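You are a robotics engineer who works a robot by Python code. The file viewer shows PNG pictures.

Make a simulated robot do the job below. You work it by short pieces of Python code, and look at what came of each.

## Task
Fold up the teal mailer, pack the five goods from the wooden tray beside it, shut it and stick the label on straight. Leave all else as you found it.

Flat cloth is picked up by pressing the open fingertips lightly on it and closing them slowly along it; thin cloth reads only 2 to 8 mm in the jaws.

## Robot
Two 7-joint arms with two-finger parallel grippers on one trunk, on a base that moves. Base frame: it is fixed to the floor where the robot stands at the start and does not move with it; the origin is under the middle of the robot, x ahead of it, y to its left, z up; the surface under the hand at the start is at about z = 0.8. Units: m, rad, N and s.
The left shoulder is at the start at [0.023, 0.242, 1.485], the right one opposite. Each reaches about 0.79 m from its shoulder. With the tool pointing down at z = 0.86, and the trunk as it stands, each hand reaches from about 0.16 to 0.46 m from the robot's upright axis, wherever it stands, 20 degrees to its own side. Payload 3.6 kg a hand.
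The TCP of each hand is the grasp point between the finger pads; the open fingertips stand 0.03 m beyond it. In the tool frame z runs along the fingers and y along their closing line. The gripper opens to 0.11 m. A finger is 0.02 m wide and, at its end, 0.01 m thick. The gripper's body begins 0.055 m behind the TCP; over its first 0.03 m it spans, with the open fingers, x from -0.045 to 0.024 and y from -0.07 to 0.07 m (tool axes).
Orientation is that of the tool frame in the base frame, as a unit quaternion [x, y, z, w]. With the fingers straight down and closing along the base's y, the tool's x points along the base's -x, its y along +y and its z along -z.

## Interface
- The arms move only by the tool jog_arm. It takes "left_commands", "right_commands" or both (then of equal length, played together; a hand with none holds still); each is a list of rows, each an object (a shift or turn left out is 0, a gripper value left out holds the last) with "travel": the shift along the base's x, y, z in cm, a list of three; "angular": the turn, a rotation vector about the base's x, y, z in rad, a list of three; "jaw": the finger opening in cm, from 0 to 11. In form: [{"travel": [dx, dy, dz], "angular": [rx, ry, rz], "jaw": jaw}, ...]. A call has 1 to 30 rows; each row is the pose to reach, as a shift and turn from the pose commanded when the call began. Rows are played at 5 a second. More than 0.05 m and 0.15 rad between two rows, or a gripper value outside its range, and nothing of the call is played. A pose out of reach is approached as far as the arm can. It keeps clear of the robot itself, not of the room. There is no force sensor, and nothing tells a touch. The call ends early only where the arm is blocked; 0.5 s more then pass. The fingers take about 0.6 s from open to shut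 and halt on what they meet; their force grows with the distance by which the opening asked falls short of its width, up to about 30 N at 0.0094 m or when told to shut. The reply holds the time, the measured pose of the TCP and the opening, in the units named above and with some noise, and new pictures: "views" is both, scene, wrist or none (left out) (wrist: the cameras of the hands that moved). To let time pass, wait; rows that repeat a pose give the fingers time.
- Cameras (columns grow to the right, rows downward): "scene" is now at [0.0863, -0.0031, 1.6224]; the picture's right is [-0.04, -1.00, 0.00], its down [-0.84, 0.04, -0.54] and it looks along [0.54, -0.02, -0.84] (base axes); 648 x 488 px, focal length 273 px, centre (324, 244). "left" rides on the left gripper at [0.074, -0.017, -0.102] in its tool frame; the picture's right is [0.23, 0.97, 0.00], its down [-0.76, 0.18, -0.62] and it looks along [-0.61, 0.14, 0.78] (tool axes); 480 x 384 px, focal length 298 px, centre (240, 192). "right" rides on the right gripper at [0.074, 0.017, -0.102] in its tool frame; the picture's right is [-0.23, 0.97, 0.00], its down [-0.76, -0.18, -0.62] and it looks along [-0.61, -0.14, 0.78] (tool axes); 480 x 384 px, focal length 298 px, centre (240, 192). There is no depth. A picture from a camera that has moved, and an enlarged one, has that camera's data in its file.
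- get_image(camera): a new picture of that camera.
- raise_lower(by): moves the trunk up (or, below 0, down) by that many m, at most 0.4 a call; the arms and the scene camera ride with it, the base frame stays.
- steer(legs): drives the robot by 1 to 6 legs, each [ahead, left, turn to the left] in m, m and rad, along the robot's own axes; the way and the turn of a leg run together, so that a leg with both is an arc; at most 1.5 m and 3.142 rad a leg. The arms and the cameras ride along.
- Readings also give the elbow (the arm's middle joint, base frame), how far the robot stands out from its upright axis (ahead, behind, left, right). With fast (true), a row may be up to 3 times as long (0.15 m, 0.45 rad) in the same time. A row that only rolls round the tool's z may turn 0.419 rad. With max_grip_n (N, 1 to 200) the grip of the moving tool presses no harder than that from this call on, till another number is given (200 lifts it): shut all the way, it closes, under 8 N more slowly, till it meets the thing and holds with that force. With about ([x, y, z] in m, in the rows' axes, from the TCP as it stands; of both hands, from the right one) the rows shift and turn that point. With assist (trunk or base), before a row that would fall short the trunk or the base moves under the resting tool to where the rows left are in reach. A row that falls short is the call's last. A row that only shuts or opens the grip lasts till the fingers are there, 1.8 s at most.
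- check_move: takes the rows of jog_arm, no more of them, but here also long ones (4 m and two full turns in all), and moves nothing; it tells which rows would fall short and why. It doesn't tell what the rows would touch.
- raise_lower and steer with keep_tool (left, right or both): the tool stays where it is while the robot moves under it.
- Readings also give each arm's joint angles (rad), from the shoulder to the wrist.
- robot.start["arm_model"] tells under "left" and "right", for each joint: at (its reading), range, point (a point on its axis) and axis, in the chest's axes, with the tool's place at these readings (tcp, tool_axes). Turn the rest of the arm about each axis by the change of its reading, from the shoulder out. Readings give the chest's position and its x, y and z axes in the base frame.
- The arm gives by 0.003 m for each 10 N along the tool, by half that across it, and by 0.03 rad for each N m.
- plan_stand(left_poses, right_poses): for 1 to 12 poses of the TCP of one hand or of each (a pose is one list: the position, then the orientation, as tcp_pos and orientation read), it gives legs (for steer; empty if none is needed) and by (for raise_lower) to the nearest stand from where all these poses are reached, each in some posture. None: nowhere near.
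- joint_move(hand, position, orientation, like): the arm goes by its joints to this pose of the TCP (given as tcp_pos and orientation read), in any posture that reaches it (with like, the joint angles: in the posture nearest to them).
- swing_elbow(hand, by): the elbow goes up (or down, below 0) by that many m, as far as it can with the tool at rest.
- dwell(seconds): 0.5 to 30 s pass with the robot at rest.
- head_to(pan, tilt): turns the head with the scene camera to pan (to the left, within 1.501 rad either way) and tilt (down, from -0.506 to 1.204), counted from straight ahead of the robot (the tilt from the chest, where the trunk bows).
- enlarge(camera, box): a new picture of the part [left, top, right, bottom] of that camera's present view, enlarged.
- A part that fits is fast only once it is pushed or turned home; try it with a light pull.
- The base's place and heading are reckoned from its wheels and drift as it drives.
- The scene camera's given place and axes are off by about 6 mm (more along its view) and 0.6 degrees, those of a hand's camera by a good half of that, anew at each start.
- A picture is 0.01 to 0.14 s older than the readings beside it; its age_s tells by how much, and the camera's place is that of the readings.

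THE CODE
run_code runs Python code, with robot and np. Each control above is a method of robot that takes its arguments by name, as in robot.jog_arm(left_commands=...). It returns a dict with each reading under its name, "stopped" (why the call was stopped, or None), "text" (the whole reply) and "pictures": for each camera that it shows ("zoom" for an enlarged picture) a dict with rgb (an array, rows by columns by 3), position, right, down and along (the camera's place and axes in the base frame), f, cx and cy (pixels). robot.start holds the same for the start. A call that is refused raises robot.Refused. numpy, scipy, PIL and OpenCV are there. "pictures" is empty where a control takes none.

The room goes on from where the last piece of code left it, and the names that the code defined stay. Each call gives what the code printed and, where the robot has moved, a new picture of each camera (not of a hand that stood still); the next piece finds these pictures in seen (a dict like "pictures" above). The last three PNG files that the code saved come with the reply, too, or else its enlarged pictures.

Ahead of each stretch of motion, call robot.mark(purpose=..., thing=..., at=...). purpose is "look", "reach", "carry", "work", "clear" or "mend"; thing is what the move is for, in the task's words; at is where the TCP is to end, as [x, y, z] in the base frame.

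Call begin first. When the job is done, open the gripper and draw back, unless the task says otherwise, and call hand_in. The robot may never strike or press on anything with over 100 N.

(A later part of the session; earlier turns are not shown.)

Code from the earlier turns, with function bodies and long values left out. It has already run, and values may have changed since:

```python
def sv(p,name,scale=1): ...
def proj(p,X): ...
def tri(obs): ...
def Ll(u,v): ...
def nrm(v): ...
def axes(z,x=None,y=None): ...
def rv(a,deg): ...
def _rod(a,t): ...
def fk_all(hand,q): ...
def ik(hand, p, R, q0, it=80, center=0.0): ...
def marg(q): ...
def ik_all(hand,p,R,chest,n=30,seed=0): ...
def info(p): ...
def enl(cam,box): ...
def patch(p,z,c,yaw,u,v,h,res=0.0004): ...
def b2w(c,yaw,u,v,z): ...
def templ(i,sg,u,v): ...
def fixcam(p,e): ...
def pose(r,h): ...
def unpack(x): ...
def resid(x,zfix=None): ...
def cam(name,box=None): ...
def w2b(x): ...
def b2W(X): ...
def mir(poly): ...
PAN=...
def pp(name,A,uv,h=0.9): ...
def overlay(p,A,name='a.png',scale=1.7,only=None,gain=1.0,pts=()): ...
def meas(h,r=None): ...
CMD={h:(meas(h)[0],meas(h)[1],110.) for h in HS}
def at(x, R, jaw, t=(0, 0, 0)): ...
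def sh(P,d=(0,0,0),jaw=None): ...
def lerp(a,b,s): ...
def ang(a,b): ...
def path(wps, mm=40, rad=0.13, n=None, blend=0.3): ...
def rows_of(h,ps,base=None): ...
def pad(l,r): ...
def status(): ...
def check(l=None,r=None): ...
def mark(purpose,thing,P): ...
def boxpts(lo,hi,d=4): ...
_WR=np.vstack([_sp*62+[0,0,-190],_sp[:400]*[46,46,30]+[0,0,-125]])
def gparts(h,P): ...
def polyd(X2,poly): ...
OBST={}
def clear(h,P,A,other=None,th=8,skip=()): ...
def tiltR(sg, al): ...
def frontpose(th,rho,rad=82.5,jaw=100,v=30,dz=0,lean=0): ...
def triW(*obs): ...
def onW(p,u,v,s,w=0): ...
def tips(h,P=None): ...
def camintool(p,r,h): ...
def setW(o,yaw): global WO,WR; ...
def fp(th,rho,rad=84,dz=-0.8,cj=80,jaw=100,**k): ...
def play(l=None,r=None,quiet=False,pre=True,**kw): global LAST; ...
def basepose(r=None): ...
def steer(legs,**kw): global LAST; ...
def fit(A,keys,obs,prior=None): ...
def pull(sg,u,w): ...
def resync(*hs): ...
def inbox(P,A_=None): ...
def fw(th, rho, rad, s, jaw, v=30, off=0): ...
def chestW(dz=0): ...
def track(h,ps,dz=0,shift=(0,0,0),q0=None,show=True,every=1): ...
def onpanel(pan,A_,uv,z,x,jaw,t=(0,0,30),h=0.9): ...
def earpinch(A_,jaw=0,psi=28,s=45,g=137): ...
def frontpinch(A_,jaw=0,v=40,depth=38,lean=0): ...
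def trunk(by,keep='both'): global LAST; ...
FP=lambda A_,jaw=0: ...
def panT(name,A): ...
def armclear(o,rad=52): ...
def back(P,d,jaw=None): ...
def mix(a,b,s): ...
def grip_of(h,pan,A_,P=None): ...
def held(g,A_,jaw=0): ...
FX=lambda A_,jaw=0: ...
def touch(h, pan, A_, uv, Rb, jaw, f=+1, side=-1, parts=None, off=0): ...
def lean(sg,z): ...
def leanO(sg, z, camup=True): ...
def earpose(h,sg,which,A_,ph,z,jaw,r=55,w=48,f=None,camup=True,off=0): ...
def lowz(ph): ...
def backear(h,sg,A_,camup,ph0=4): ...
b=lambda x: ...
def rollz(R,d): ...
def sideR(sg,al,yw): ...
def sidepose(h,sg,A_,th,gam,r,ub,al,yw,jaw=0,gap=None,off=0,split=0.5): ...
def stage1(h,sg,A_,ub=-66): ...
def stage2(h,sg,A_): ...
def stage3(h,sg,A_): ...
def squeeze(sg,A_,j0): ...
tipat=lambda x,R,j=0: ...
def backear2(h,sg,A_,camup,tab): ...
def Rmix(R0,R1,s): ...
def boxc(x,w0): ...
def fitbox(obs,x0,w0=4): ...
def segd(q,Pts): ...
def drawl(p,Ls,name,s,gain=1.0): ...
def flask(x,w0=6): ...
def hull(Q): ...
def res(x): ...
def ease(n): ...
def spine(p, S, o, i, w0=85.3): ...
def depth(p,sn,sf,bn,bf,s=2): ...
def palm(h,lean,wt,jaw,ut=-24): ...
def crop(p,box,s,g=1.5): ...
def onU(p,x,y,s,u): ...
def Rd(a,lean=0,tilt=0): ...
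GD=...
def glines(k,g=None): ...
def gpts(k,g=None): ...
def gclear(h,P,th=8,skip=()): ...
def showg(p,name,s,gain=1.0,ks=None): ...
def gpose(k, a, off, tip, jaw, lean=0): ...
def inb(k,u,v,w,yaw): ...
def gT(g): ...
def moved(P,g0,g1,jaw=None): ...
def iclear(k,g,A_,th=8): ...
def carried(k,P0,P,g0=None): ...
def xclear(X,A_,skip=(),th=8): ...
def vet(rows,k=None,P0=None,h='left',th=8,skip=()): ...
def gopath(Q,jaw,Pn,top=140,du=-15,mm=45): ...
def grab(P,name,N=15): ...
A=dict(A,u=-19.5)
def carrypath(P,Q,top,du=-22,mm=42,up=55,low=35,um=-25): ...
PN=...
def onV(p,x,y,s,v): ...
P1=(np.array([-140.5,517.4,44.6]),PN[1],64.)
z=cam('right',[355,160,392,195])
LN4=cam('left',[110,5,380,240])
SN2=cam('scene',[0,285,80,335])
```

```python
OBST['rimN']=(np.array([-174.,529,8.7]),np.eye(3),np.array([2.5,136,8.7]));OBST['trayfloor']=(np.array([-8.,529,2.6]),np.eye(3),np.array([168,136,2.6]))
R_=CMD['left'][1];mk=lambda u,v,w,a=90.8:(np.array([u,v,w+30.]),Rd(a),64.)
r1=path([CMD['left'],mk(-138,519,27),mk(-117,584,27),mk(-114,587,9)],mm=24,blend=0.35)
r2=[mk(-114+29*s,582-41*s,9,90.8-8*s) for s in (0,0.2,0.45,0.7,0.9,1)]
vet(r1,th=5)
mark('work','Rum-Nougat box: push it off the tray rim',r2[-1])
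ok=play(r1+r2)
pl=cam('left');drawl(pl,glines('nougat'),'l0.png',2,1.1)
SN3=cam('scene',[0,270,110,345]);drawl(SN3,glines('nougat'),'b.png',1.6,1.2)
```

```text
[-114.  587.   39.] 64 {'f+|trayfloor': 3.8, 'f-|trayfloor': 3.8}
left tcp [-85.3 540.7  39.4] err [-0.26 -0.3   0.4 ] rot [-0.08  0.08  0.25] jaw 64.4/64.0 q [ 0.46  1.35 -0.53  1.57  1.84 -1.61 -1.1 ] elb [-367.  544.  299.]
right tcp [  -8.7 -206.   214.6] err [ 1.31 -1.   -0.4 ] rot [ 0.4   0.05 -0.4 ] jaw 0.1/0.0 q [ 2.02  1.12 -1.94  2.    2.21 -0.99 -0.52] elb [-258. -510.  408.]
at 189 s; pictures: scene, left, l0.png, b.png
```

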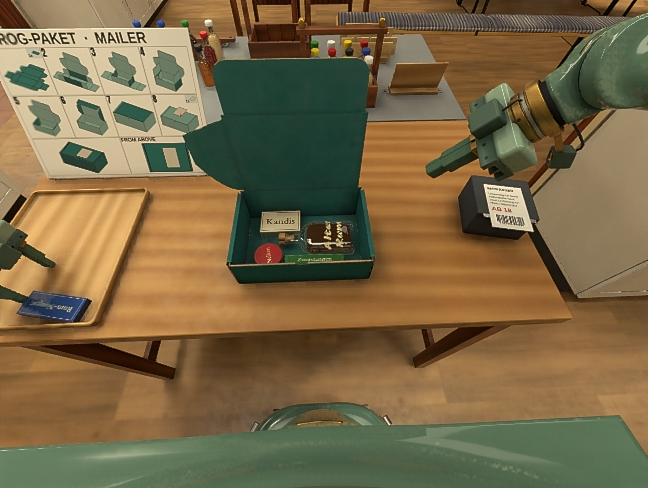

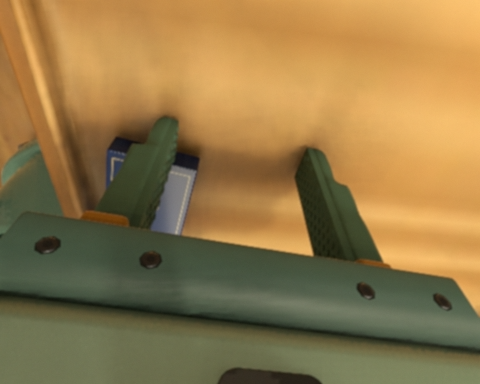

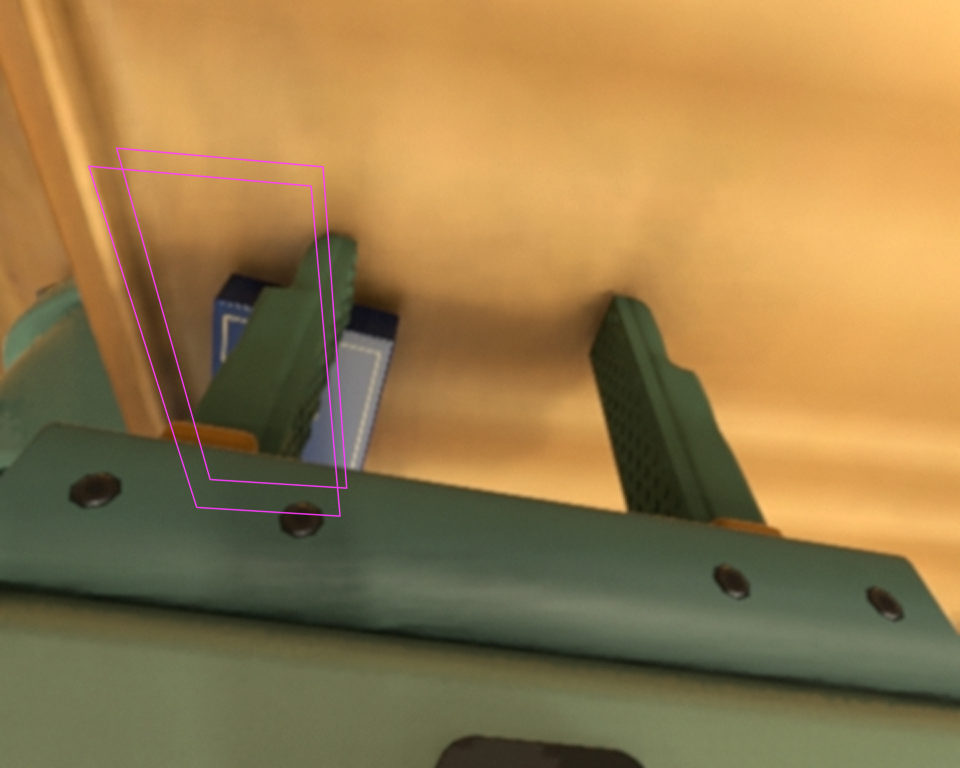

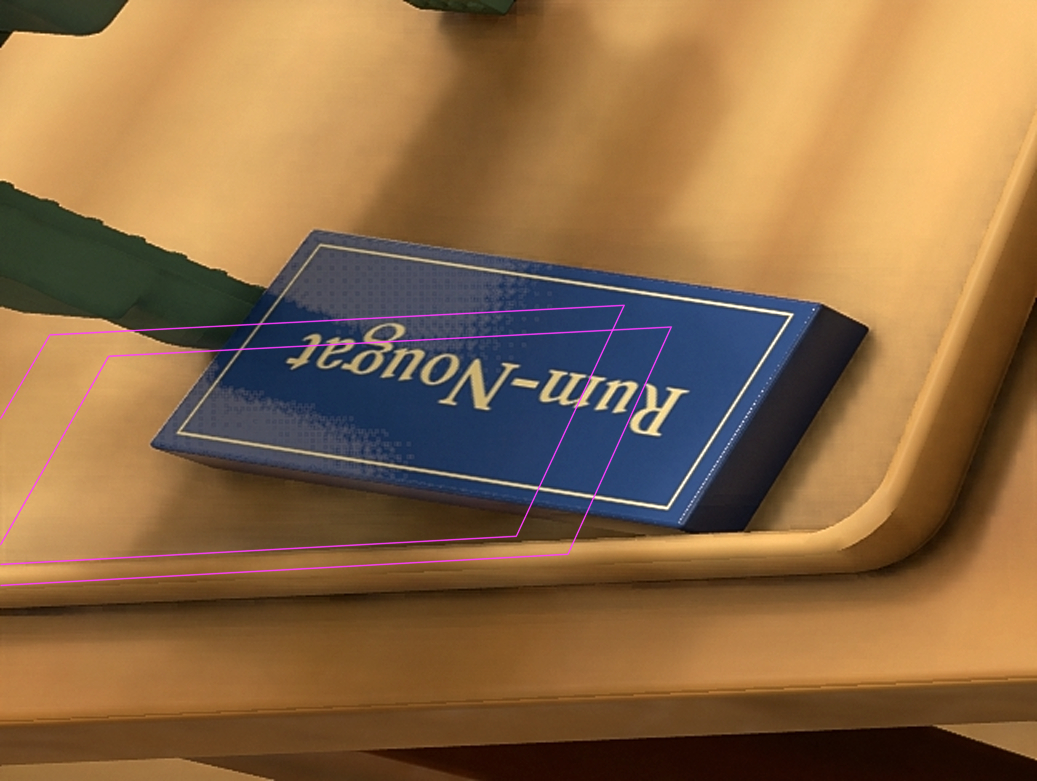

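```python
C=np.array([onW(SN3,x,y,1.6,17.3) for x,y in ((314,229),(821,303),(682,528),(150,446))]);print(C)
c=C.mean(0)+[-2,2.5,0];d=(C[0]+C[3]-C[1]-C[2]);yw=np.degrees(np.arctan2(d[1],d[0]));print(c,yw)
GD['nougat']=dict(c=[c[0],c[1],5.3],yaw=float(yw),s=[109,44.5,12]);drawl(pl,glines('nougat'),'l0.png',1.5,1.1)
PN=gpose('nougat',yw,29,8.5,54);vet([PN])
for v in (76,78):
    gN=inb('nougat',10,v,25.6,180);QN=moved(PN,GD['nougat'],gN,50);print(v,QN[0],xclear(gpts('nougat',gN),A,('nougat',)));vet([QN],skip=('nougat',))
```

```text
[[-105.4  531.4   17.3]
 [-125.4  424.6   17.3]
 [-169.4  432.    17.3]
 [-149.2  539.5   17.3]]
[-139.35   484.375   17.3  ] 79.37550200850905
[-134.  513.   38.] 54 {'f+|trayfloor': 3.3, 'f-|rimN': -0.7, 'f-|trayfloor': 3.3, 'f+|nougat': 4.8, 'f-|nougat': 4.8}
76 [-37.8361 100.4629  58.8   ] {'kandis': 2.3, 'tin': 0.2, 'rum': 2.3}
[-38. 100.  59.] 50 {'f+|eFL': 7.1, 'f+|sL': 3.5, 'f+|iL': 3.3, 'f+|tin': 5.7, 'f-|tin': 3.3, 'f-|rum': 3.9}
78 [-37.8186 102.4628  58.8   ] {'kandis': 2.3, 'tin': 0.2, 'rum': 4.3}
[-38. 102.  59.] 50 {'f+|eFL': 5.1, 'f+|sL': 1.6, 'f+|iL': 1.3, 'f+|tin': 7.4, 'f-|tin': 3.3, 'f-|rum': 3.9}
at 189 s; pictures: l0.png
```

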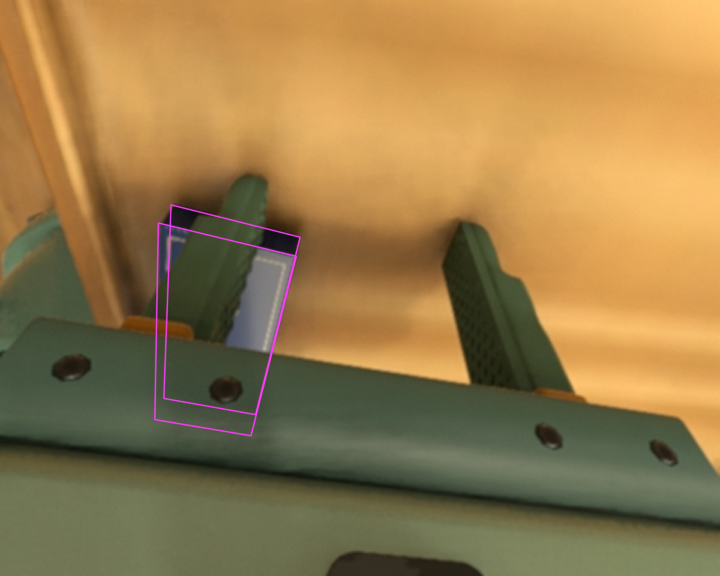

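```python
g=GD['nougat'];g['c']=list(np.array(g['c'])+[-0.7,-1,0]);Rn,cn=gT(g)
def npose(s,t,j,a=None): 
    x=cn+Rn@[s,-t,0];return (np.array([x[0],x[1],38.8]),Rd(a or g['yaw']),float(j))
print((Rn.T@(CMD['left'][0]-cn)).round(1))
PN=npose(35,2.8,54)
r1=[npose(69,36,62,82),npose(70,20,58,81),npose(69,3,56),npose(60,1.6,55),npose(46,2.4,54),PN];vet(r1,th=4)
mark('reach','Rum-Nougat box',PN)
ok=play(r1+[sh(PN,(0,0,0),0)],max_grip_n=20);j=meas('left')[2];print(j)
g['c']=list(cn+Rn@[0,-2.8,0])
gN=inb('nougat',10,76.5,26,180);QN=moved(PN,g,gN,50)
rows=carrypath(PN,QN,148,du=-4,low=30);vet(rows,'nougat',PN)
if ok and 41<j<49:
    mark('carry','Rum-Nougat box',QN);ok=play(rows[:-3])
g2=dict(gN);g2['c']=list(np.array(g2['c'])+[0,0,30])
pl=cam('left');drawl(pl,glines('nougat',g2)+glines('rum')+glines('tin')+[pp('iL',A,PAN['iL'][3])],'l0.png',2,1.6)
p=cam('scene',[215,170,395,300]);drawl(p,glines('nougat',g2),'s0.png',1.4,1.5)
```

```text
[ 66.8 -43.5  33.7]
[-92. 545.  39.] 62 {'f+|trayfloor': 3.6, 'f-|trayfloor': 3.6, 'f-|nougat': 2.7}
[-107.  548.   39.] 58 {'f+|trayfloor': 3.6, 'f-|trayfloor': 3.6}
[-124.  551.   39.] 56 {'f+|trayfloor': 3.6, 'f-|trayfloor': 3.6}
[-127.  542.   39.] 55 {'f+|trayfloor': 3.6, 'f-|trayfloor': 3.6, 'f-|nougat': 3.7}
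[-129.  528.   39.] 54 {'f+|trayfloor': 3.6, 'f-|trayfloor': 3.6, 'f-|nougat': 2.4}
[-131.  517.   39.] 54 {'f+|trayfloor': 3.6, 'f-|rimN': 2.4, 'f-|trayfloor': 3.6, 'f-|nougat': 2.0}
left tcp [-131.4  517.6   38.2] err [-0.57  0.35 -0.6 ] rot [0.16 0.   0.3 ] jaw 44.3/0.0 q [ 0.26  1.57 -0.56  1.8   1.83 -1.33 -1.12] elb [-386.  555.  355.]
right tcp [  -8.8 -206.   214.6] err [ 1.21 -1.02 -0.4 ] rot [ 0.4   0.05 -0.4 ] jaw 0.1/0.0 q [ 2.02  1.12 -1.94  2.    2.21 -0.99 -0.52] elb [-258. -510.  408.]
44.3
[-44. 101.  73.] 0 {'item|rum': 4.9}
[-44. 101.  63.] 0 {'f+|tin': 7.6, 'f-|tin': 7.6, 'item|kandis': 6.3, 'item|tin': 4.1, 'item|rum': 2.8}
[-44. 101.  60.] 0 {'f+|tin': 4.0, 'f-|tin': 4.0, 'item|kandis': 2.7, 'item|tin': 0.5, 'item|rum': 2.7}
left tcp [-43.9  98.8  89.2] err [-0.02 -2.2  -0.3 ] rot [0.1  0.13 0.21] jaw 44.3/0.0 q [ 1.23  0.48 -1.25  1.86  1.93 -2.19  2.03] elb [-156.  364.  238.]
right tcp [  -8.7 -206.1  214.7] err [ 1.33 -1.1  -0.3 ] rot [ 0.4   0.05 -0.4 ] jaw 0.1/0.0 q [ 2.02  1.12 -1.94  2.    2.21 -0.99 -0.52] elb [-259. -509.  404.]
at 195 s; pictures: scene, left, l0.png, s0.png
```

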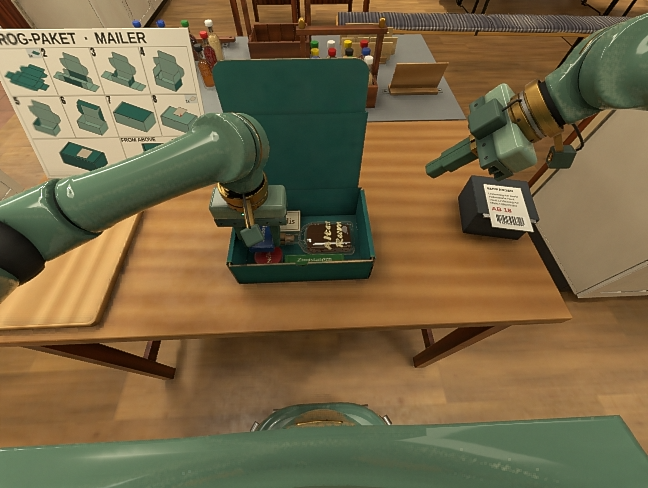

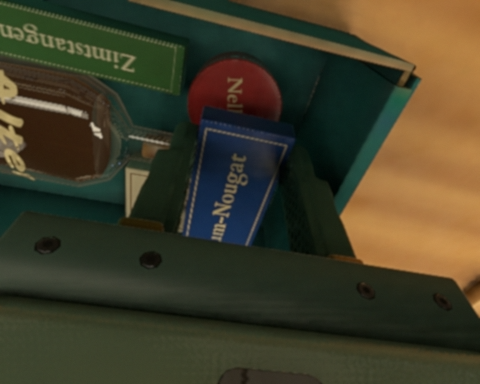

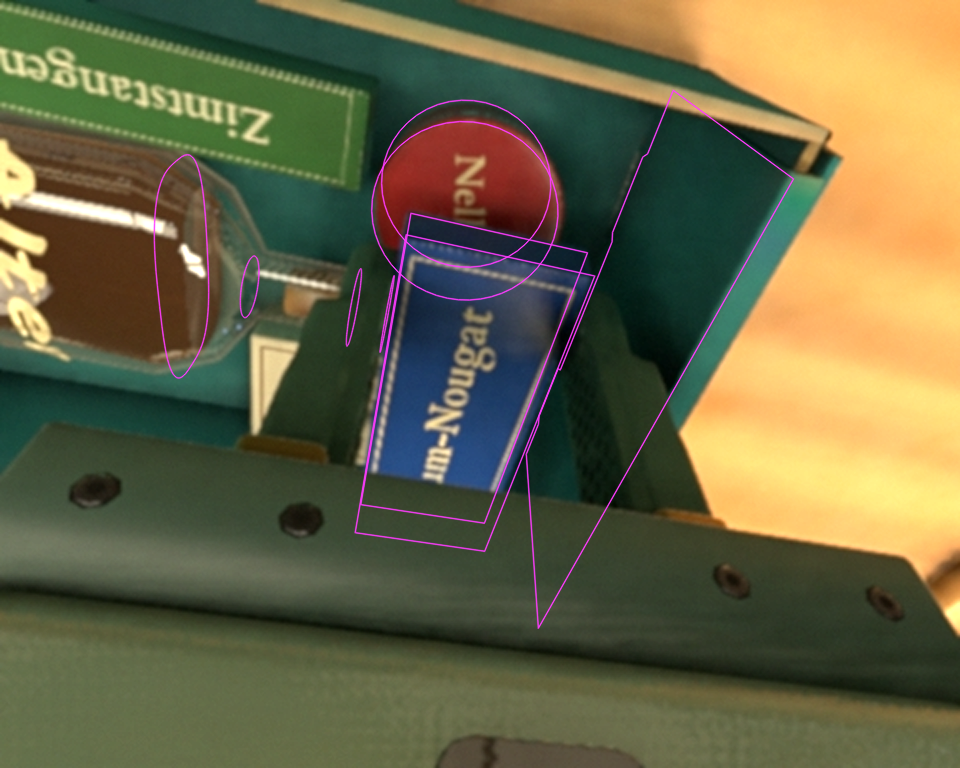

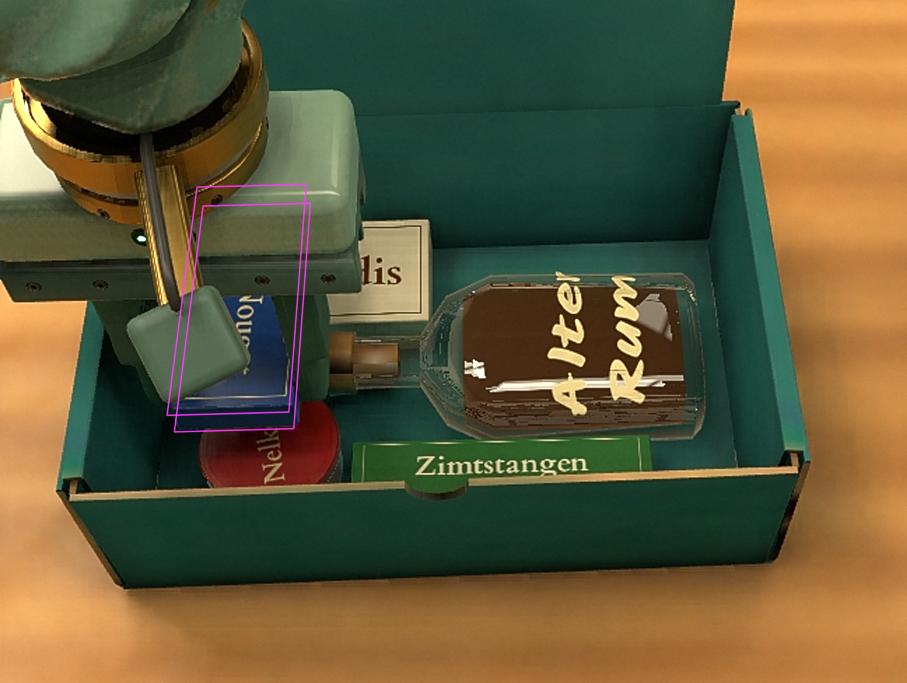

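```python
QN=sh(QN,(0,1,-0.5))
mark('carry','Rum-Nougat box',QN);ok=play([sh(QN,(0,0,d),0) for d in (14,4,0)])
mark('clear','Rum-Nougat box',sh(QN,(0,0,100)));ok=play([sh(QN,(0,-0.5,0),50)])
gN['c'][2]=25;GD['nougat']=gN
pl=cam('left');drawl(pl,glines('nougat')+glines('rum'),'l0.png',2,1.6)
p=cam('scene',[0,60,215,190]);sv(p,'c.png',2)
print(_WR.min(0),_WR.max(0))
```

```text
left tcp [-43.9 101.5  58.9] err [-0.11 -0.55 -0.1 ] rot [ 0.04 -0.34  0.08] jaw 44.3/0.0 q [ 1.13  0.47 -1.22  1.83  1.82 -2.17  1.96] elb [-166.  361.  214.]
right tcp [  -8.7 -206.2  214.5] err [ 1.25 -1.22 -0.5 ] rot [ 0.4   0.05 -0.4 ] jaw 0.1/0.0 q [ 2.02  1.12 -1.94  2.    2.21 -0.98 -0.52] elb [-259. -509.  404.]
left tcp [-43.3 101.4  58.2] err [ 0.52 -0.12 -0.8 ] rot [0.22 0.14 0.32] jaw 50.3/50.0 q [ 1.13  0.47 -1.22  1.82  1.82 -2.17  1.96] elb [-168.  362.  216.]
right tcp [  -8.7 -206.2  214.6] err [ 1.25 -1.22 -0.4 ] rot [ 0.4   0.05 -0.4 ] jaw 0.1/0.0 q [ 2.02  1.12 -1.94  2.    2.21 -0.98 -0.52] elb [-259. -509.  404.]
[ -61.9153  -61.9774 -251.9807] [ 61.7921  61.8107 -95.3164]
at 197 s; pictures: scene, left, l0.png, c.png
```

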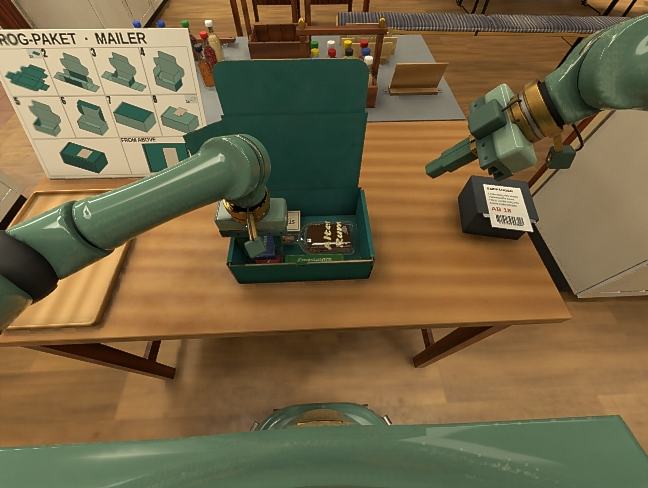

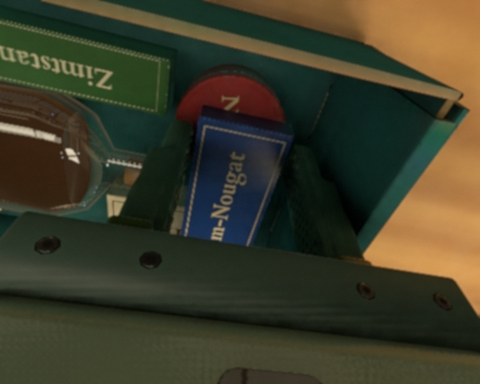

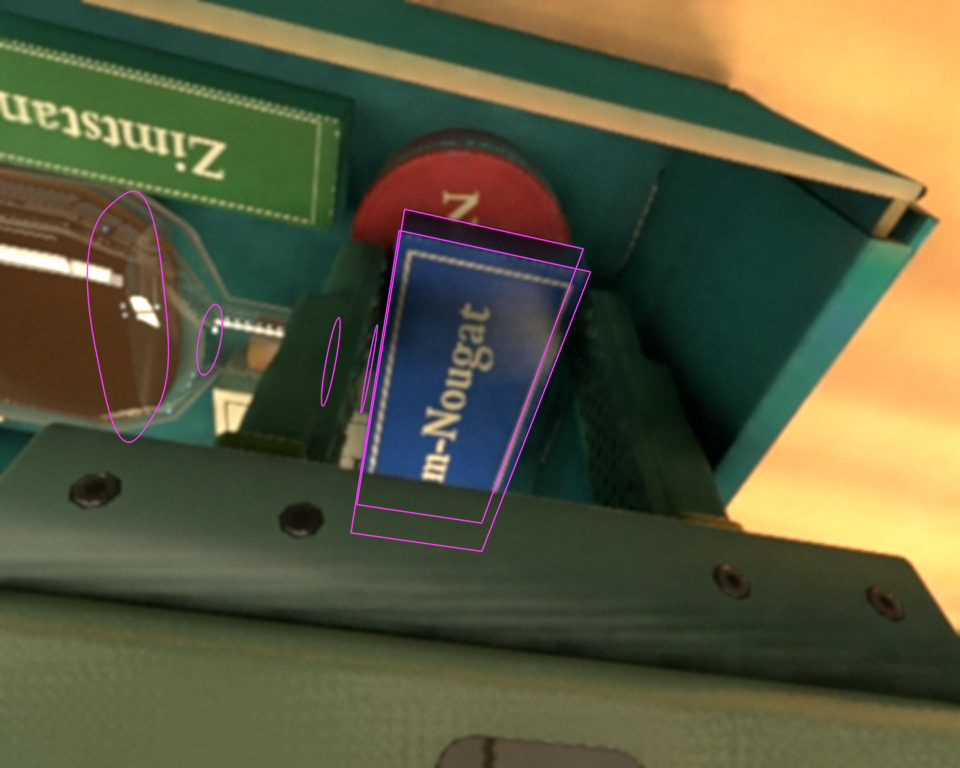

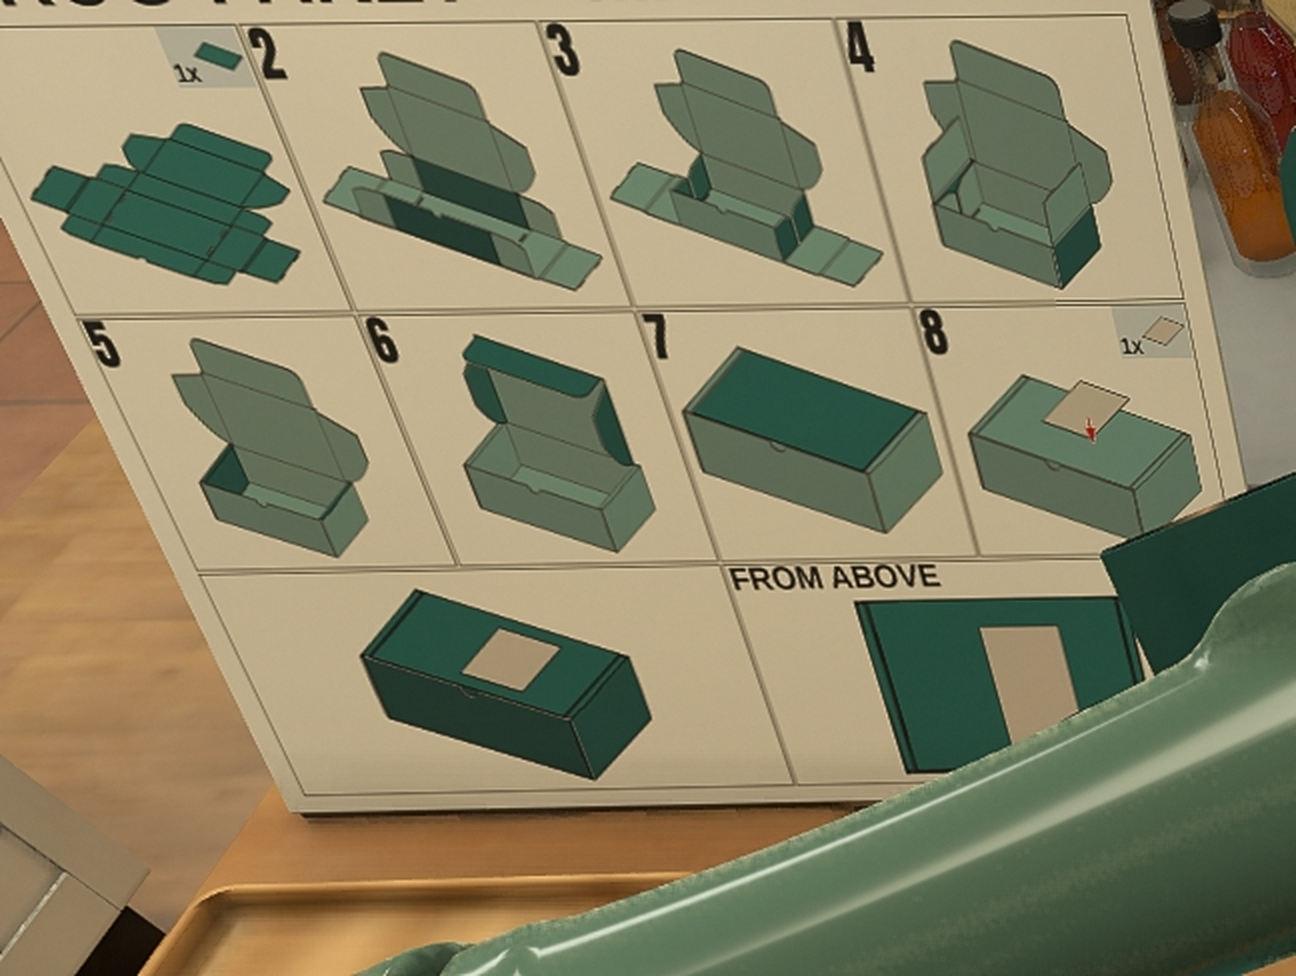

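```python
A=dict(A,lid=0,T=0,dL=0,dR=-87)
def flappinch(S,A_,ph,lam,camup,jaw,s=270,d=44):
    sg=1 if S=='L' else -1;a=dict(A_);a['d'+S]=ph;l=np.radians(lam)
    x=np.array([np.sin(l),-sg*np.cos(l),0])*(1 if camup else -1)
    return onpanel('d'+S,a,(s,sg*(116.5+d)),[-np.cos(l),-sg*np.sin(l),0],x,jaw),a
for camup in (True,False):
  for lam in (55,70):
    print('camup',camup,'lam',lam)
    Ps=[flappinch('L',dict(A,dR=92),ph,lam,camup,0) for ph in range(0,141,10)]
    ap=path([CMD['left'],sh(CMD['left'],(0,0,75)),back(Ps[0][0],70),Ps[0][0]],mm=40)
    o=track('left',ap+[P for P,a in Ps],show=False)
    for i in (len(ap)-1,len(ap)+5,len(ap)+9,len(o)-1):
        q,e,pts=o[i];print('  e%.1f'%(e*1e3),q.round(2),'elb',pts[3].round(),'wr',pts[5].round(),round(np.linalg.norm(pts[5]-pts[1])))
    print('  n',len(ap),min(armclear(o),key=lambda s:int(s.split()[1])),[(a['dL'],{k:v for k,v in clear('left',P,a,th=12,skip=('dL',)).items()}) for P,a in Ps[::2] if clear('left',P,a,th=12,skip=('dL',))])
```

```text
camup True lam 55
  e0.0 [ 1.21  0.74 -0.83  1.28  2.55 -1.76  2.54] elb [-191.  437.  266.] wr [ 85. 364. 315.] 516
  e42.2 [ 2.37  0.93 -2.57  2.02  2.05 -0.1   3.  ] elb [-239.  483.  471.] wr [-55. 315. 324.] 369
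  e172.5 [ 2.35  0.38 -2.57  2.46  2.86  1.39  2.22] elb [-159.  343.  524.] wr [-180.  164.  297.] 257
  e0.0 [ 1.78  0.12 -1.78  1.66  2.82  2.86  0.99] elb [-101.  250.  382.] wr [-63. -31. 323.] 447
  n 18 card 57 [(140, {'body|T': 9.7})]
camup True lam 70
  e0.0 [ 0.99  0.61 -0.46  1.2   2.58 -1.89  2.52] elb [-202.  410.  212.] wr [ 82. 391. 264.] 528
  e0.0 [ 2.16  1.08 -2.44  2.21  2.65  0.39  1.93] elb [-255.  509.  419.] wr [-111.  303.  275.] 323
  e0.0 [ 1.11  0.71 -1.3   2.38  2.45  2.    0.7 ] elb [-202.  426.  230.] wr [-171.  142.  279.] 279
  e0.0 [ 0.64 -0.33 -0.68  1.64  1.01  2.4   0.04] elb [-260.  125.  126.] wr [-83. -51. 274.] 453
  n 19 card 51 []
camup False lam 55
  e0.0 [ 1.06  0.58 -0.47  1.28  2.42 -2.04 -0.4 ] elb [-188.  404.  226.] wr [ 85. 364. 314.] 516
  e0.0 [ 0.7   0.81 -0.44  2.17  1.42 -1.4   0.55] elb [-276.  461.  193.] wr [-88. 286. 325.] 332
  e0.0 [ 1.04  0.61 -1.    2.32  1.08 -2.2   1.93] elb [-195.  401.  212.] wr [-141.  142.  328.] 294
  e0.0 [ 2.3  -0.18 -2.38  1.66  2.11 -1.74  3.  ] elb [-147.  167.  517.] wr [-63. -31. 323.] 447
  n 18 card 57 [(140, {'body|T': 1.9})]
camup False lam 70
  e0.0 [ 0.93  0.47 -0.21  1.2   2.49 -2.11 -0.46] elb [-198.  379.  190.] wr [ 82. 391. 264.] 528
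  e0.0 [ 0.36  0.49 -0.07  2.21  1.33 -1.33  0.18] elb [-330.  388.  106.] wr [-111.  303.  275.] 323
  e0.0 [ 0.37  0.15 -0.5   2.38  0.22 -1.76  1.  ] elb [-324.  276.   73.] wr [-171.  142.  279.] 279
  e0.0 [ 0.64 -0.34 -0.67  1.64 -0.34 -2.38  1.84] elb [-261.  123.  125.] wr [-83. -51. 273.] 453
  n 19 card 58 []
at 197 s; pictures: none, as the robot has not moved
```

```python
def flappush(h,A_,ph,al,zu,d=58,s=276,off=0):
    sg=1 if h=='left' else -1;S='L' if sg>0 else 'R';a=dict(A_);a['d'+S]=ph;t=np.radians(al)
    R=leanO(sg,(zu,np.sin(t),-np.cos(t)),False)
    return touch(h,'d'+S,a,(s,sg*(116.5+d)),R,0,0,off=off),a
tabR=((-87,42,0.05,56,277,5),(-75,42,0.05,56,277,0),(-55,42,0.05,56,277,0),(-35,41,0.05,56,276,0),(-15,40,0.05,56,274,0),(5,38,0.08,56,272,0),(25,38,0.12,56,270,0),(45,38,0.18,57,270,0),(65,38,0.26,58,270,0),(85,38,0.34,58,270,0),(105,38,0.44,58,270,0),(122,38,0.54,58,270,0),(137,38,0.64,58,270,0))
FR=[flappush('right',A,*t) for t in tabR]
for P,a in FR: print(a['dR'],P[0].round(),clear('right',P,a,th=12))
ap=path([CMD['right'],back(FR[0][0],60),FR[0][0]],mm=35)
o=track('right',ap+[P for P,a in FR],every=3)
pr=cam('right');overlay(pr,A,'r0.png',2,gain=1.5,only=['lid','T','dR','oR','B'])
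```

```text
-87 [130. -70. 214.] {'body|T': -0.3, 'f+|dR': 3.1, 'f-|dR': 7.6}
-75 [137. -88. 214.] {'body|T': 1.8, 'f+|dR': 0.4, 'f-|dR': 6.0}
-55 [ 140. -113.  214.] {'f+|dR': 0.4, 'f-|dR': 10.4}
-35 [ 131. -140.  213.] {'f+|dR': 0.4}
-15 [ 110. -160.  213.] {'f+|dR': 0.4}
5 [  85. -169.  213.] {'f+|dR': 0.4}
25 [  61. -170.  212.] {'f+|dR': 0.4}
45 [  37. -162.  214.] {'f+|dR': 0.4, 'f-|dR': 8.1}
65 [  18. -148.  214.] {'f+|dR': 0.4, 'f-|dR': 5.8}
85 [   6. -127.  214.] {'f+|dR': 0.4, 'f-|dR': 3.2}
105 [   3. -103.  214.] {'f+|dR': 0.4, 'f-|dR': 0.5}
122 [  4. -86. 213.] {'f+|dR': 2.5, 'f-|dR': 0.4}
137 [ 10. -72. 211.] {'f+|dR': 4.1, 'f-|dR': 0.4}
0 e0.0 [ 1.7   1.03 -1.52  1.88  2.2  -1.19 -0.43] elb [-229. -494.  367.] wr [ -16. -298.  374.] d 402
3 e0.0 [ 1.4   0.61 -0.95  1.42  2.21 -1.68 -0.32] elb [-154. -400.  301.] wr [  79. -255.  393.] d 493
6 e0.0 [ 1.3   0.3  -0.74  1.15  2.01 -1.8  -0.36] elb [-129. -315.  265.] wr [ 120. -197.  355.] d 536
9 e0.0 [ 1.3   0.34 -0.67  1.09  2.05 -1.89 -0.42] elb [-132. -328.  267.] wr [ 130. -240.  355.] d 544
12 e0.0 [ 1.21  0.62 -0.74  1.47  2.14 -1.85 -0.3 ] elb [-173. -407.  259.] wr [  69. -286.  362.] d 485
15 e0.0 [ 1.1   0.82 -0.79  1.96  1.89 -1.54 -0.1 ] elb [-217. -454.  253.] wr [ -30. -260.  359.] d 384
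18 e0.0 [ 1.11  0.74 -0.94  2.17  1.4  -1.43  0.25] elb [-203. -433.  242.] wr [ -87. -188.  344.] d 332
19 e0.0 [ 1.11  0.69 -0.98  2.18  1.26 -1.44  0.33] elb [-196. -421.  237.] wr [ -93. -170.  337.] d 330
at 197 s; pictures: r0.png
```

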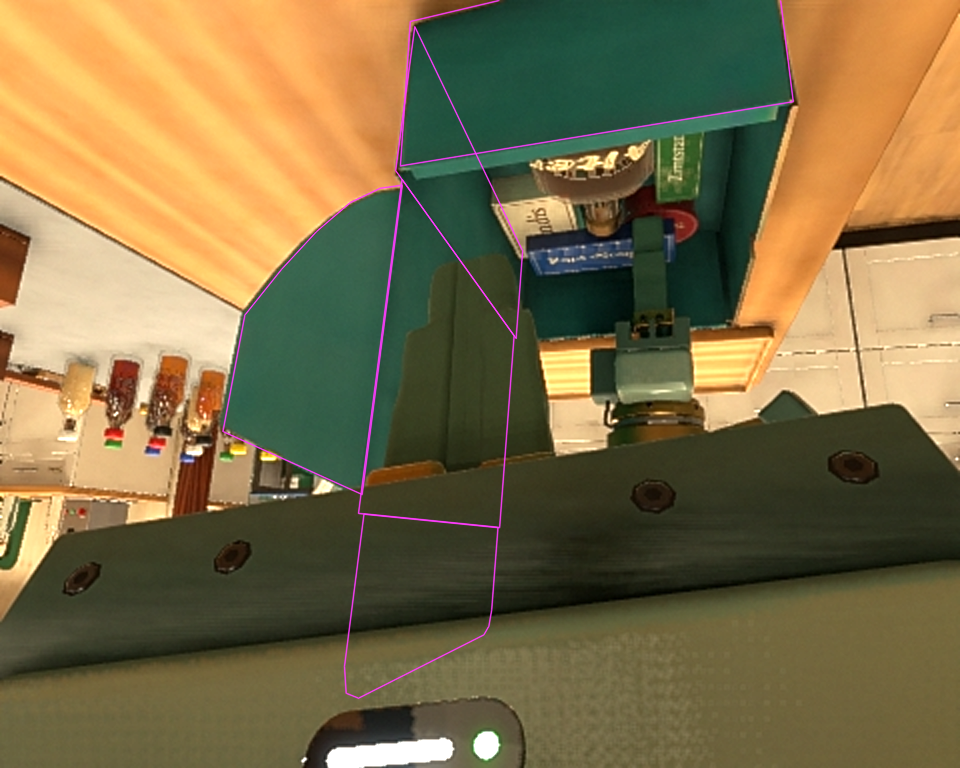

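```python
tabR=((-87,56,0.0,62,284,5),(-75,55,0.0,62,284,0),(-55,51,0.02,60,281,0),(-35,46,0.05,58,277,0),(-15,42,0.05,57,274,0),(5,38,0.08,57,272,0),(25,38,0.12,57,270,0),(45,38,0.18,58,270,0),(65,38,0.26,58,270,0),(85,38,0.34,58,270,0),(105,38,0.44,58,270,0),(122,38,0.54,58,270,0),(137,38,0.64,58,270,0))
FR=[flappush('right',A,*t) for t in tabR]
for P,a in FR[:5]: print(a['dR'],P[0].round(),(P[0]+30*P[1][:,2]).round(),clear('right',P,a,th=14))
apR=path([CMD['right'],back(FR[0][0],75),FR[0][0]],mm=30,blend=0.4)
for P in apR: print(P[0].round(),clear('right',P,A,th=12))
tabL=((0,38,0.08,57,270,7),(8,38,0.08,57,270,0),(25,38,0.12,57,270,0),(45,38,0.18,58,270,0),(65,38,0.26,58,270,0),(85,38,0.34,58,270,0),(105,38,0.44,58,270,0),(122,38,0.54,58,270,0),(138,38,0.64,58,270,0))
FLp=[flappush('left',A,*t) for t in tabL]
L0=CMD['left'];W0=FLp[0][0]
apL=path([L0,sh(L0,(0,-1,40)),sh(L0,(0,0,85)),(np.array([-35,215,190.]),Rmix(L0[1],W0[1],0.5),20.),(np.array([30,285,225.]),W0[1],0.),(W0[0]+[3,55,8],W0[1],0.),W0],mm=40,rad=0.145,blend=0.4)
print(len(apL),len(apR));vet(apL,th=12)
o=track('left',apL+[P for P,a in FLp],every=4);print(min(armclear(o),key=lambda s:int(s.split()[1])))
```

```text
-87 [139. -70. 215.] [139. -45. 199.] {'body|T': 0.9, 'f+|dR': 2.4, 'f-|dR': 7.4}
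-75 [145. -90. 215.] [146. -66. 198.] {'f+|dR': 0.5, 'f-|dR': 7.4}
-55 [ 146. -117.  214.] [146. -94. 195.] {'f+|dR': 0.7, 'f-|dR': 11.5}
-35 [ 133. -143.  213.] [ 135. -121.  192.] {'f+|dR': 0.4}
-15 [ 110. -162.  212.] [ 111. -142.  190.] {'f+|dR': 0.6}
[  14. -193.  222.] {}
[  37. -182.  229.] {}
[  61. -170.  235.] {}
[  85. -158.  242.] {}
[ 108. -146.  249.] {}
[ 128. -133.  252.] {}
[ 137. -115.  245.] {'f+|dR': 4.8, 'f-|dR': 8.4}
[138. -92. 231.] {'f+|dR': 2.1, 'f-|dR': 7.4}
[139. -70. 215.] {'body|T': 0.9, 'f+|dR': 2.4, 'f-|dR': 7.4}
17 9
[-44. 101.  99.] 50 {'f+|sL': 5.9, 'f+|iL': 5.9}
[101. 215. 210.] 0 {'f-|dL': 7.4}
0 e0.0 [ 1.46  0.53 -1.51  1.87  1.94 -1.91  1.94] elb [-139.  374.  296.] wr [-44. 101. 289.] d 405
4 e0.0 [ 1.63  0.81 -1.51  2.07  1.96 -1.71  1.41] elb [-178.  449.  350.] wr [-62. 184. 354.] d 357
8 e0.0 [ 1.47  1.11 -1.26  2.05  2.03 -1.52  0.45] elb [-252.  509.  337.] wr [-56. 299. 370.] d 362
12 e0.0 [ 1.23  1.06 -0.88  1.69  2.35 -1.7  -0.39] elb [-253.  503.  305.] wr [  4. 388. 374.] d 442
16 e0.0 [ 1.24  0.66 -0.73  1.33  2.21 -1.9  -0.43] elb [-174.  417.  269.] wr [ 87. 332. 360.] d 509
20 e0.0 [ 1.09  0.86 -0.71  1.75  2.12 -1.69 -0.31] elb [-225.  466.  259.] wr [  7. 325. 361.] d 429
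24 e0.0 [ 1.02  0.86 -0.81  2.17  1.5  -1.38  0.08] elb [-233.  464.  243.] wr [-83. 238. 344.] d 332
25 e0.0 [ 1.02  0.81 -0.85  2.19  1.36 -1.38  0.16] elb [-226.  454.  236.] wr [-89. 219. 337.] d 327
card 68
at 197 s; pictures: none, as the robot has not moved
```

```python
for al in (35,42,50):
    for s in (284,288,292):
        P,a=flappush('right',A,-87,al,0.0,60,s,5);G=gparts('right',P);print(al,s,(P[0]+30*P[1][:,2]).round(),'low',G['f+'][:,2].min().round(),'edge',pp('dR',a,(296.7,-176.5)).round(),clear('right',P,a,th=20))
```

```text
35 284 [136. -63. 199.] low 193.0 edge [134. -97. 212.] {'body|T': 0.5, 'f+|dR': 4.0, 'f-|dR': 8.2}
35 288 [136. -66. 203.] low 197.0 edge [134. -97. 212.] {'body|T': 0.7, 'f+|dR': 4.4, 'f-|dR': 8.6}
35 292 [136. -68. 207.] low 201.0 edge [134. -97. 212.] {'body|T': 0.9, 'f+|dR': 4.8, 'f-|dR': 9.0}
42 284 [136. -58. 199.] low 192.0 edge [134. -97. 212.] {'body|T': 0.3, 'f+|dR': 3.4, 'f-|dR': 8.1}
42 288 [136. -61. 203.] low 196.0 edge [134. -97. 212.] {'body|T': 0.5, 'f+|dR': 4.0, 'f-|dR': 8.6}
42 292 [136. -67. 207.] low 200.0 edge [134. -97. 212.] {'body|T': 1.1, 'f+|dR': 2.9, 'f-|dR': 7.4}
50 284 [136. -50. 199.] low 191.0 edge [134. -97. 212.] {'body|T': -0.2, 'f+|dR': 3.4, 'f-|dR': 8.6}
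50 288 [136. -56. 203.] low 195.0 edge [134. -97. 212.] {'body|T': 2.1, 'f+|dR': 2.7, 'f-|dR': 7.6}
50 292 [136. -59. 207.] low 199.0 edge [134. -97. 212.] {'body|T': 5.2, 'f+|dR': 3.5, 'f-|dR': 8.6}
at 197 s; pictures: none, as the robot has not moved
```

```python
def flappush(h,A_,ph,al,zu,d=58,s=276,off=0,jaw=0):
    sg=1 if h=='left' else -1;S='L' if sg>0 else 'R';a=dict(A_);a['d'+S]=ph;t=np.radians(al)
    R=leanO(sg,(zu,np.sin(t),-np.cos(t)),False)
    return touch(h,'d'+S,a,(s,sg*(116.5+d)),R,jaw,-sg if jaw else 0,off=off),a
tabR=((-87,32,0.03,58,282,6,56),(-75,32,0.03,58,282,0,56),(-55,34,0.04,58,280,0,44),(-35,36,0.05,58,277,0,26),(-15,38,0.05,57,274,0,8),(5,38,0.08,57,272,0),(25,38,0.12,57,270,0),(45,38,0.18,58,270,0),(65,38,0.26,58,270,0),(85,38,0.34,58,270,0),(105,38,0.44,58,270,0),(122,38,0.54,58,270,0),(137,38,0.64,58,270,0))
FR=[flappush('right',A,*t) for t in tabR]
for P,a in FR[:7]: print(a['dR'],P[0].round(),(P[0]+30*P[1][:,2]).round(),clear('right',P,a,th=20))
apR=path([CMD['right'],sh(back(FR[0][0],62),(-10,0,6)),FR[0][0]],mm=30,blend=0.3)
for P in apR: print(P[0].round(),round(P[2]),clear('right',P,A,th=12))
pushR=path([P for P,a in FR],mm=20,blend=0.45);print(len(pushR))
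o=track('right',apR+pushR,every=4)
apR=path([CMD['right'],sh(back(FR[0][0],62),(-10,0,6)),FR[0][0]],n=len(apL),blend=0.3);check(apL,apR+pushR)
```

```text
-87 [165. -80. 223.] [166. -64. 198.] {'body|T': 11.4, 'f+|dR': 5.0}
-75 [169. -99. 223.] [170. -83. 198.] {'body|T': 16.5, 'f+|dR': 0.4}
-55 [ 163. -122.  220.] [ 164. -105.  196.] {'f+|dR': 0.4}
-35 [ 145. -144.  217.] [ 147. -126.  193.] {'f+|dR': 0.7}
-15 [ 114. -162.  214.] [ 115. -144.  191.] {'f+|dR': 0.4}
5 [  85. -170.  213.] [  87. -152.  190.] {'f+|dR': 0.4, 'f-|dR': 16.3}
25 [  61. -170.  213.] [  64. -152.  189.] {'f+|dR': 0.4, 'f-|dR': 13.2}
[  14. -191.  225.] 8 {}
[  39. -178.  235.] 17 {}
[  63. -164.  245.] 25 {}
[  87. -150.  255.] 33 {}
[ 112. -136.  265.] 42 {}
[ 136. -123.  275.] 50 {}
[ 154. -109.  272.] 56 {}
[160. -94. 249.] 56 {'body|T': 7.3, 'f+|dR': 7.8}
[165. -80. 223.] 56 {'body|T': 11.4, 'f+|dR': 5.0}
15
0 e0.0 [ 1.73  1.04 -1.54  1.89  2.19 -1.21 -0.4 ] elb [-230. -495.  371.] wr [ -18. -297.  379.] d 400
4 e0.0 [ 1.51  0.53 -0.99  1.3   2.22 -1.85 -0.24] elb [-136. -378.  325.] wr [  97. -239.  424.] d 514
8 e0.0 [ 1.49  0.17 -0.8   0.79  1.98 -1.94 -0.43] elb [-107. -273.  317.] wr [ 159. -181.  384.] d 576
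12 e0.0 [ 1.35  0.41 -0.74  1.09  2.09 -1.95 -0.39] elb [-133. -347.  282.] wr [ 129. -259.  369.] d 543
16 e0.0 [ 1.19  0.69 -0.77  1.59  2.12 -1.76 -0.27] elb [-187. -425.  259.] wr [  46. -286.  362.] d 462
20 e0.0 [ 1.11  0.82 -0.85  2.05  1.75 -1.46 -0.  ] elb [-217. -455.  255.] wr [ -53. -239.  356.] d 361
23 e0.0 [ 1.12  0.7  -0.99  2.18  1.26 -1.43  0.33] elb [-196. -422.  239.] wr [ -93. -170.  337.] d 330
check 32 rows: every row is in reach
at 197 s; pictures: scene
```

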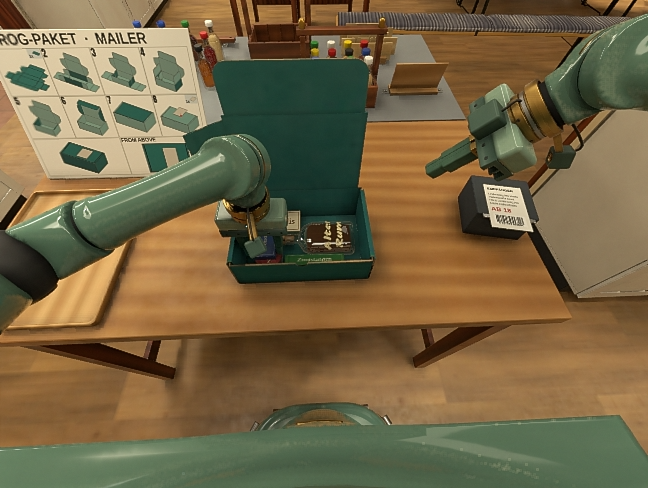

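```python
apR=path([CMD['right'],sh(back(FR[0][0],62),(2,0,6)),FR[0][0]],n=len(apL),blend=0.3)
print([clear('right',P,A,th=9) for P in apR])
mark('reach','mailer lid flaps',FR[0][0])
ok=play(apL,apR,max_grip_n=200)
pr=cam('right');overlay(pr,A,'r0.png',1.8,gain=1.5,only=['lid','T','dR','oR','B'])
pl=cam('left');overlay(pl,A,'l0.png',1.8,gain=1.5,only=['lid','T','dL','oL','B'])
p=cam('scene',[215,170,395,300]);showg(p,'s0.png',1.4,1.5,['nougat'])
```

```text
[{}, {}, {}, {}, {}, {}, {}, {}, {}, {}, {}, {}, {}, {}, {}, {'f+|dR': 6.6}, {'f+|dR': 5.0}]
left tcp [100.4 214.8 209.1] err [-0.9  -0.35 -1.3 ] rot [-0.01  0.09 -0.03] jaw 0.0/0.0 q [ 1.11  0.47 -0.36  1.33  2.13 -2.26 -0.25] elb [-168.  376.  229.]
right tcp [166.1 -82.7 223.1] err [ 0.68 -2.55 -0.05] rot [-0.05 -0.01 -0.28] jaw 56.2/56.0 q [ 1.74  0.27 -1.52  0.78  2.48 -1.57 -0.63] elb [-107. -297.  373.]
at 202 s; pictures: scene, right, left, r0.png, l0.png, s0.png
```

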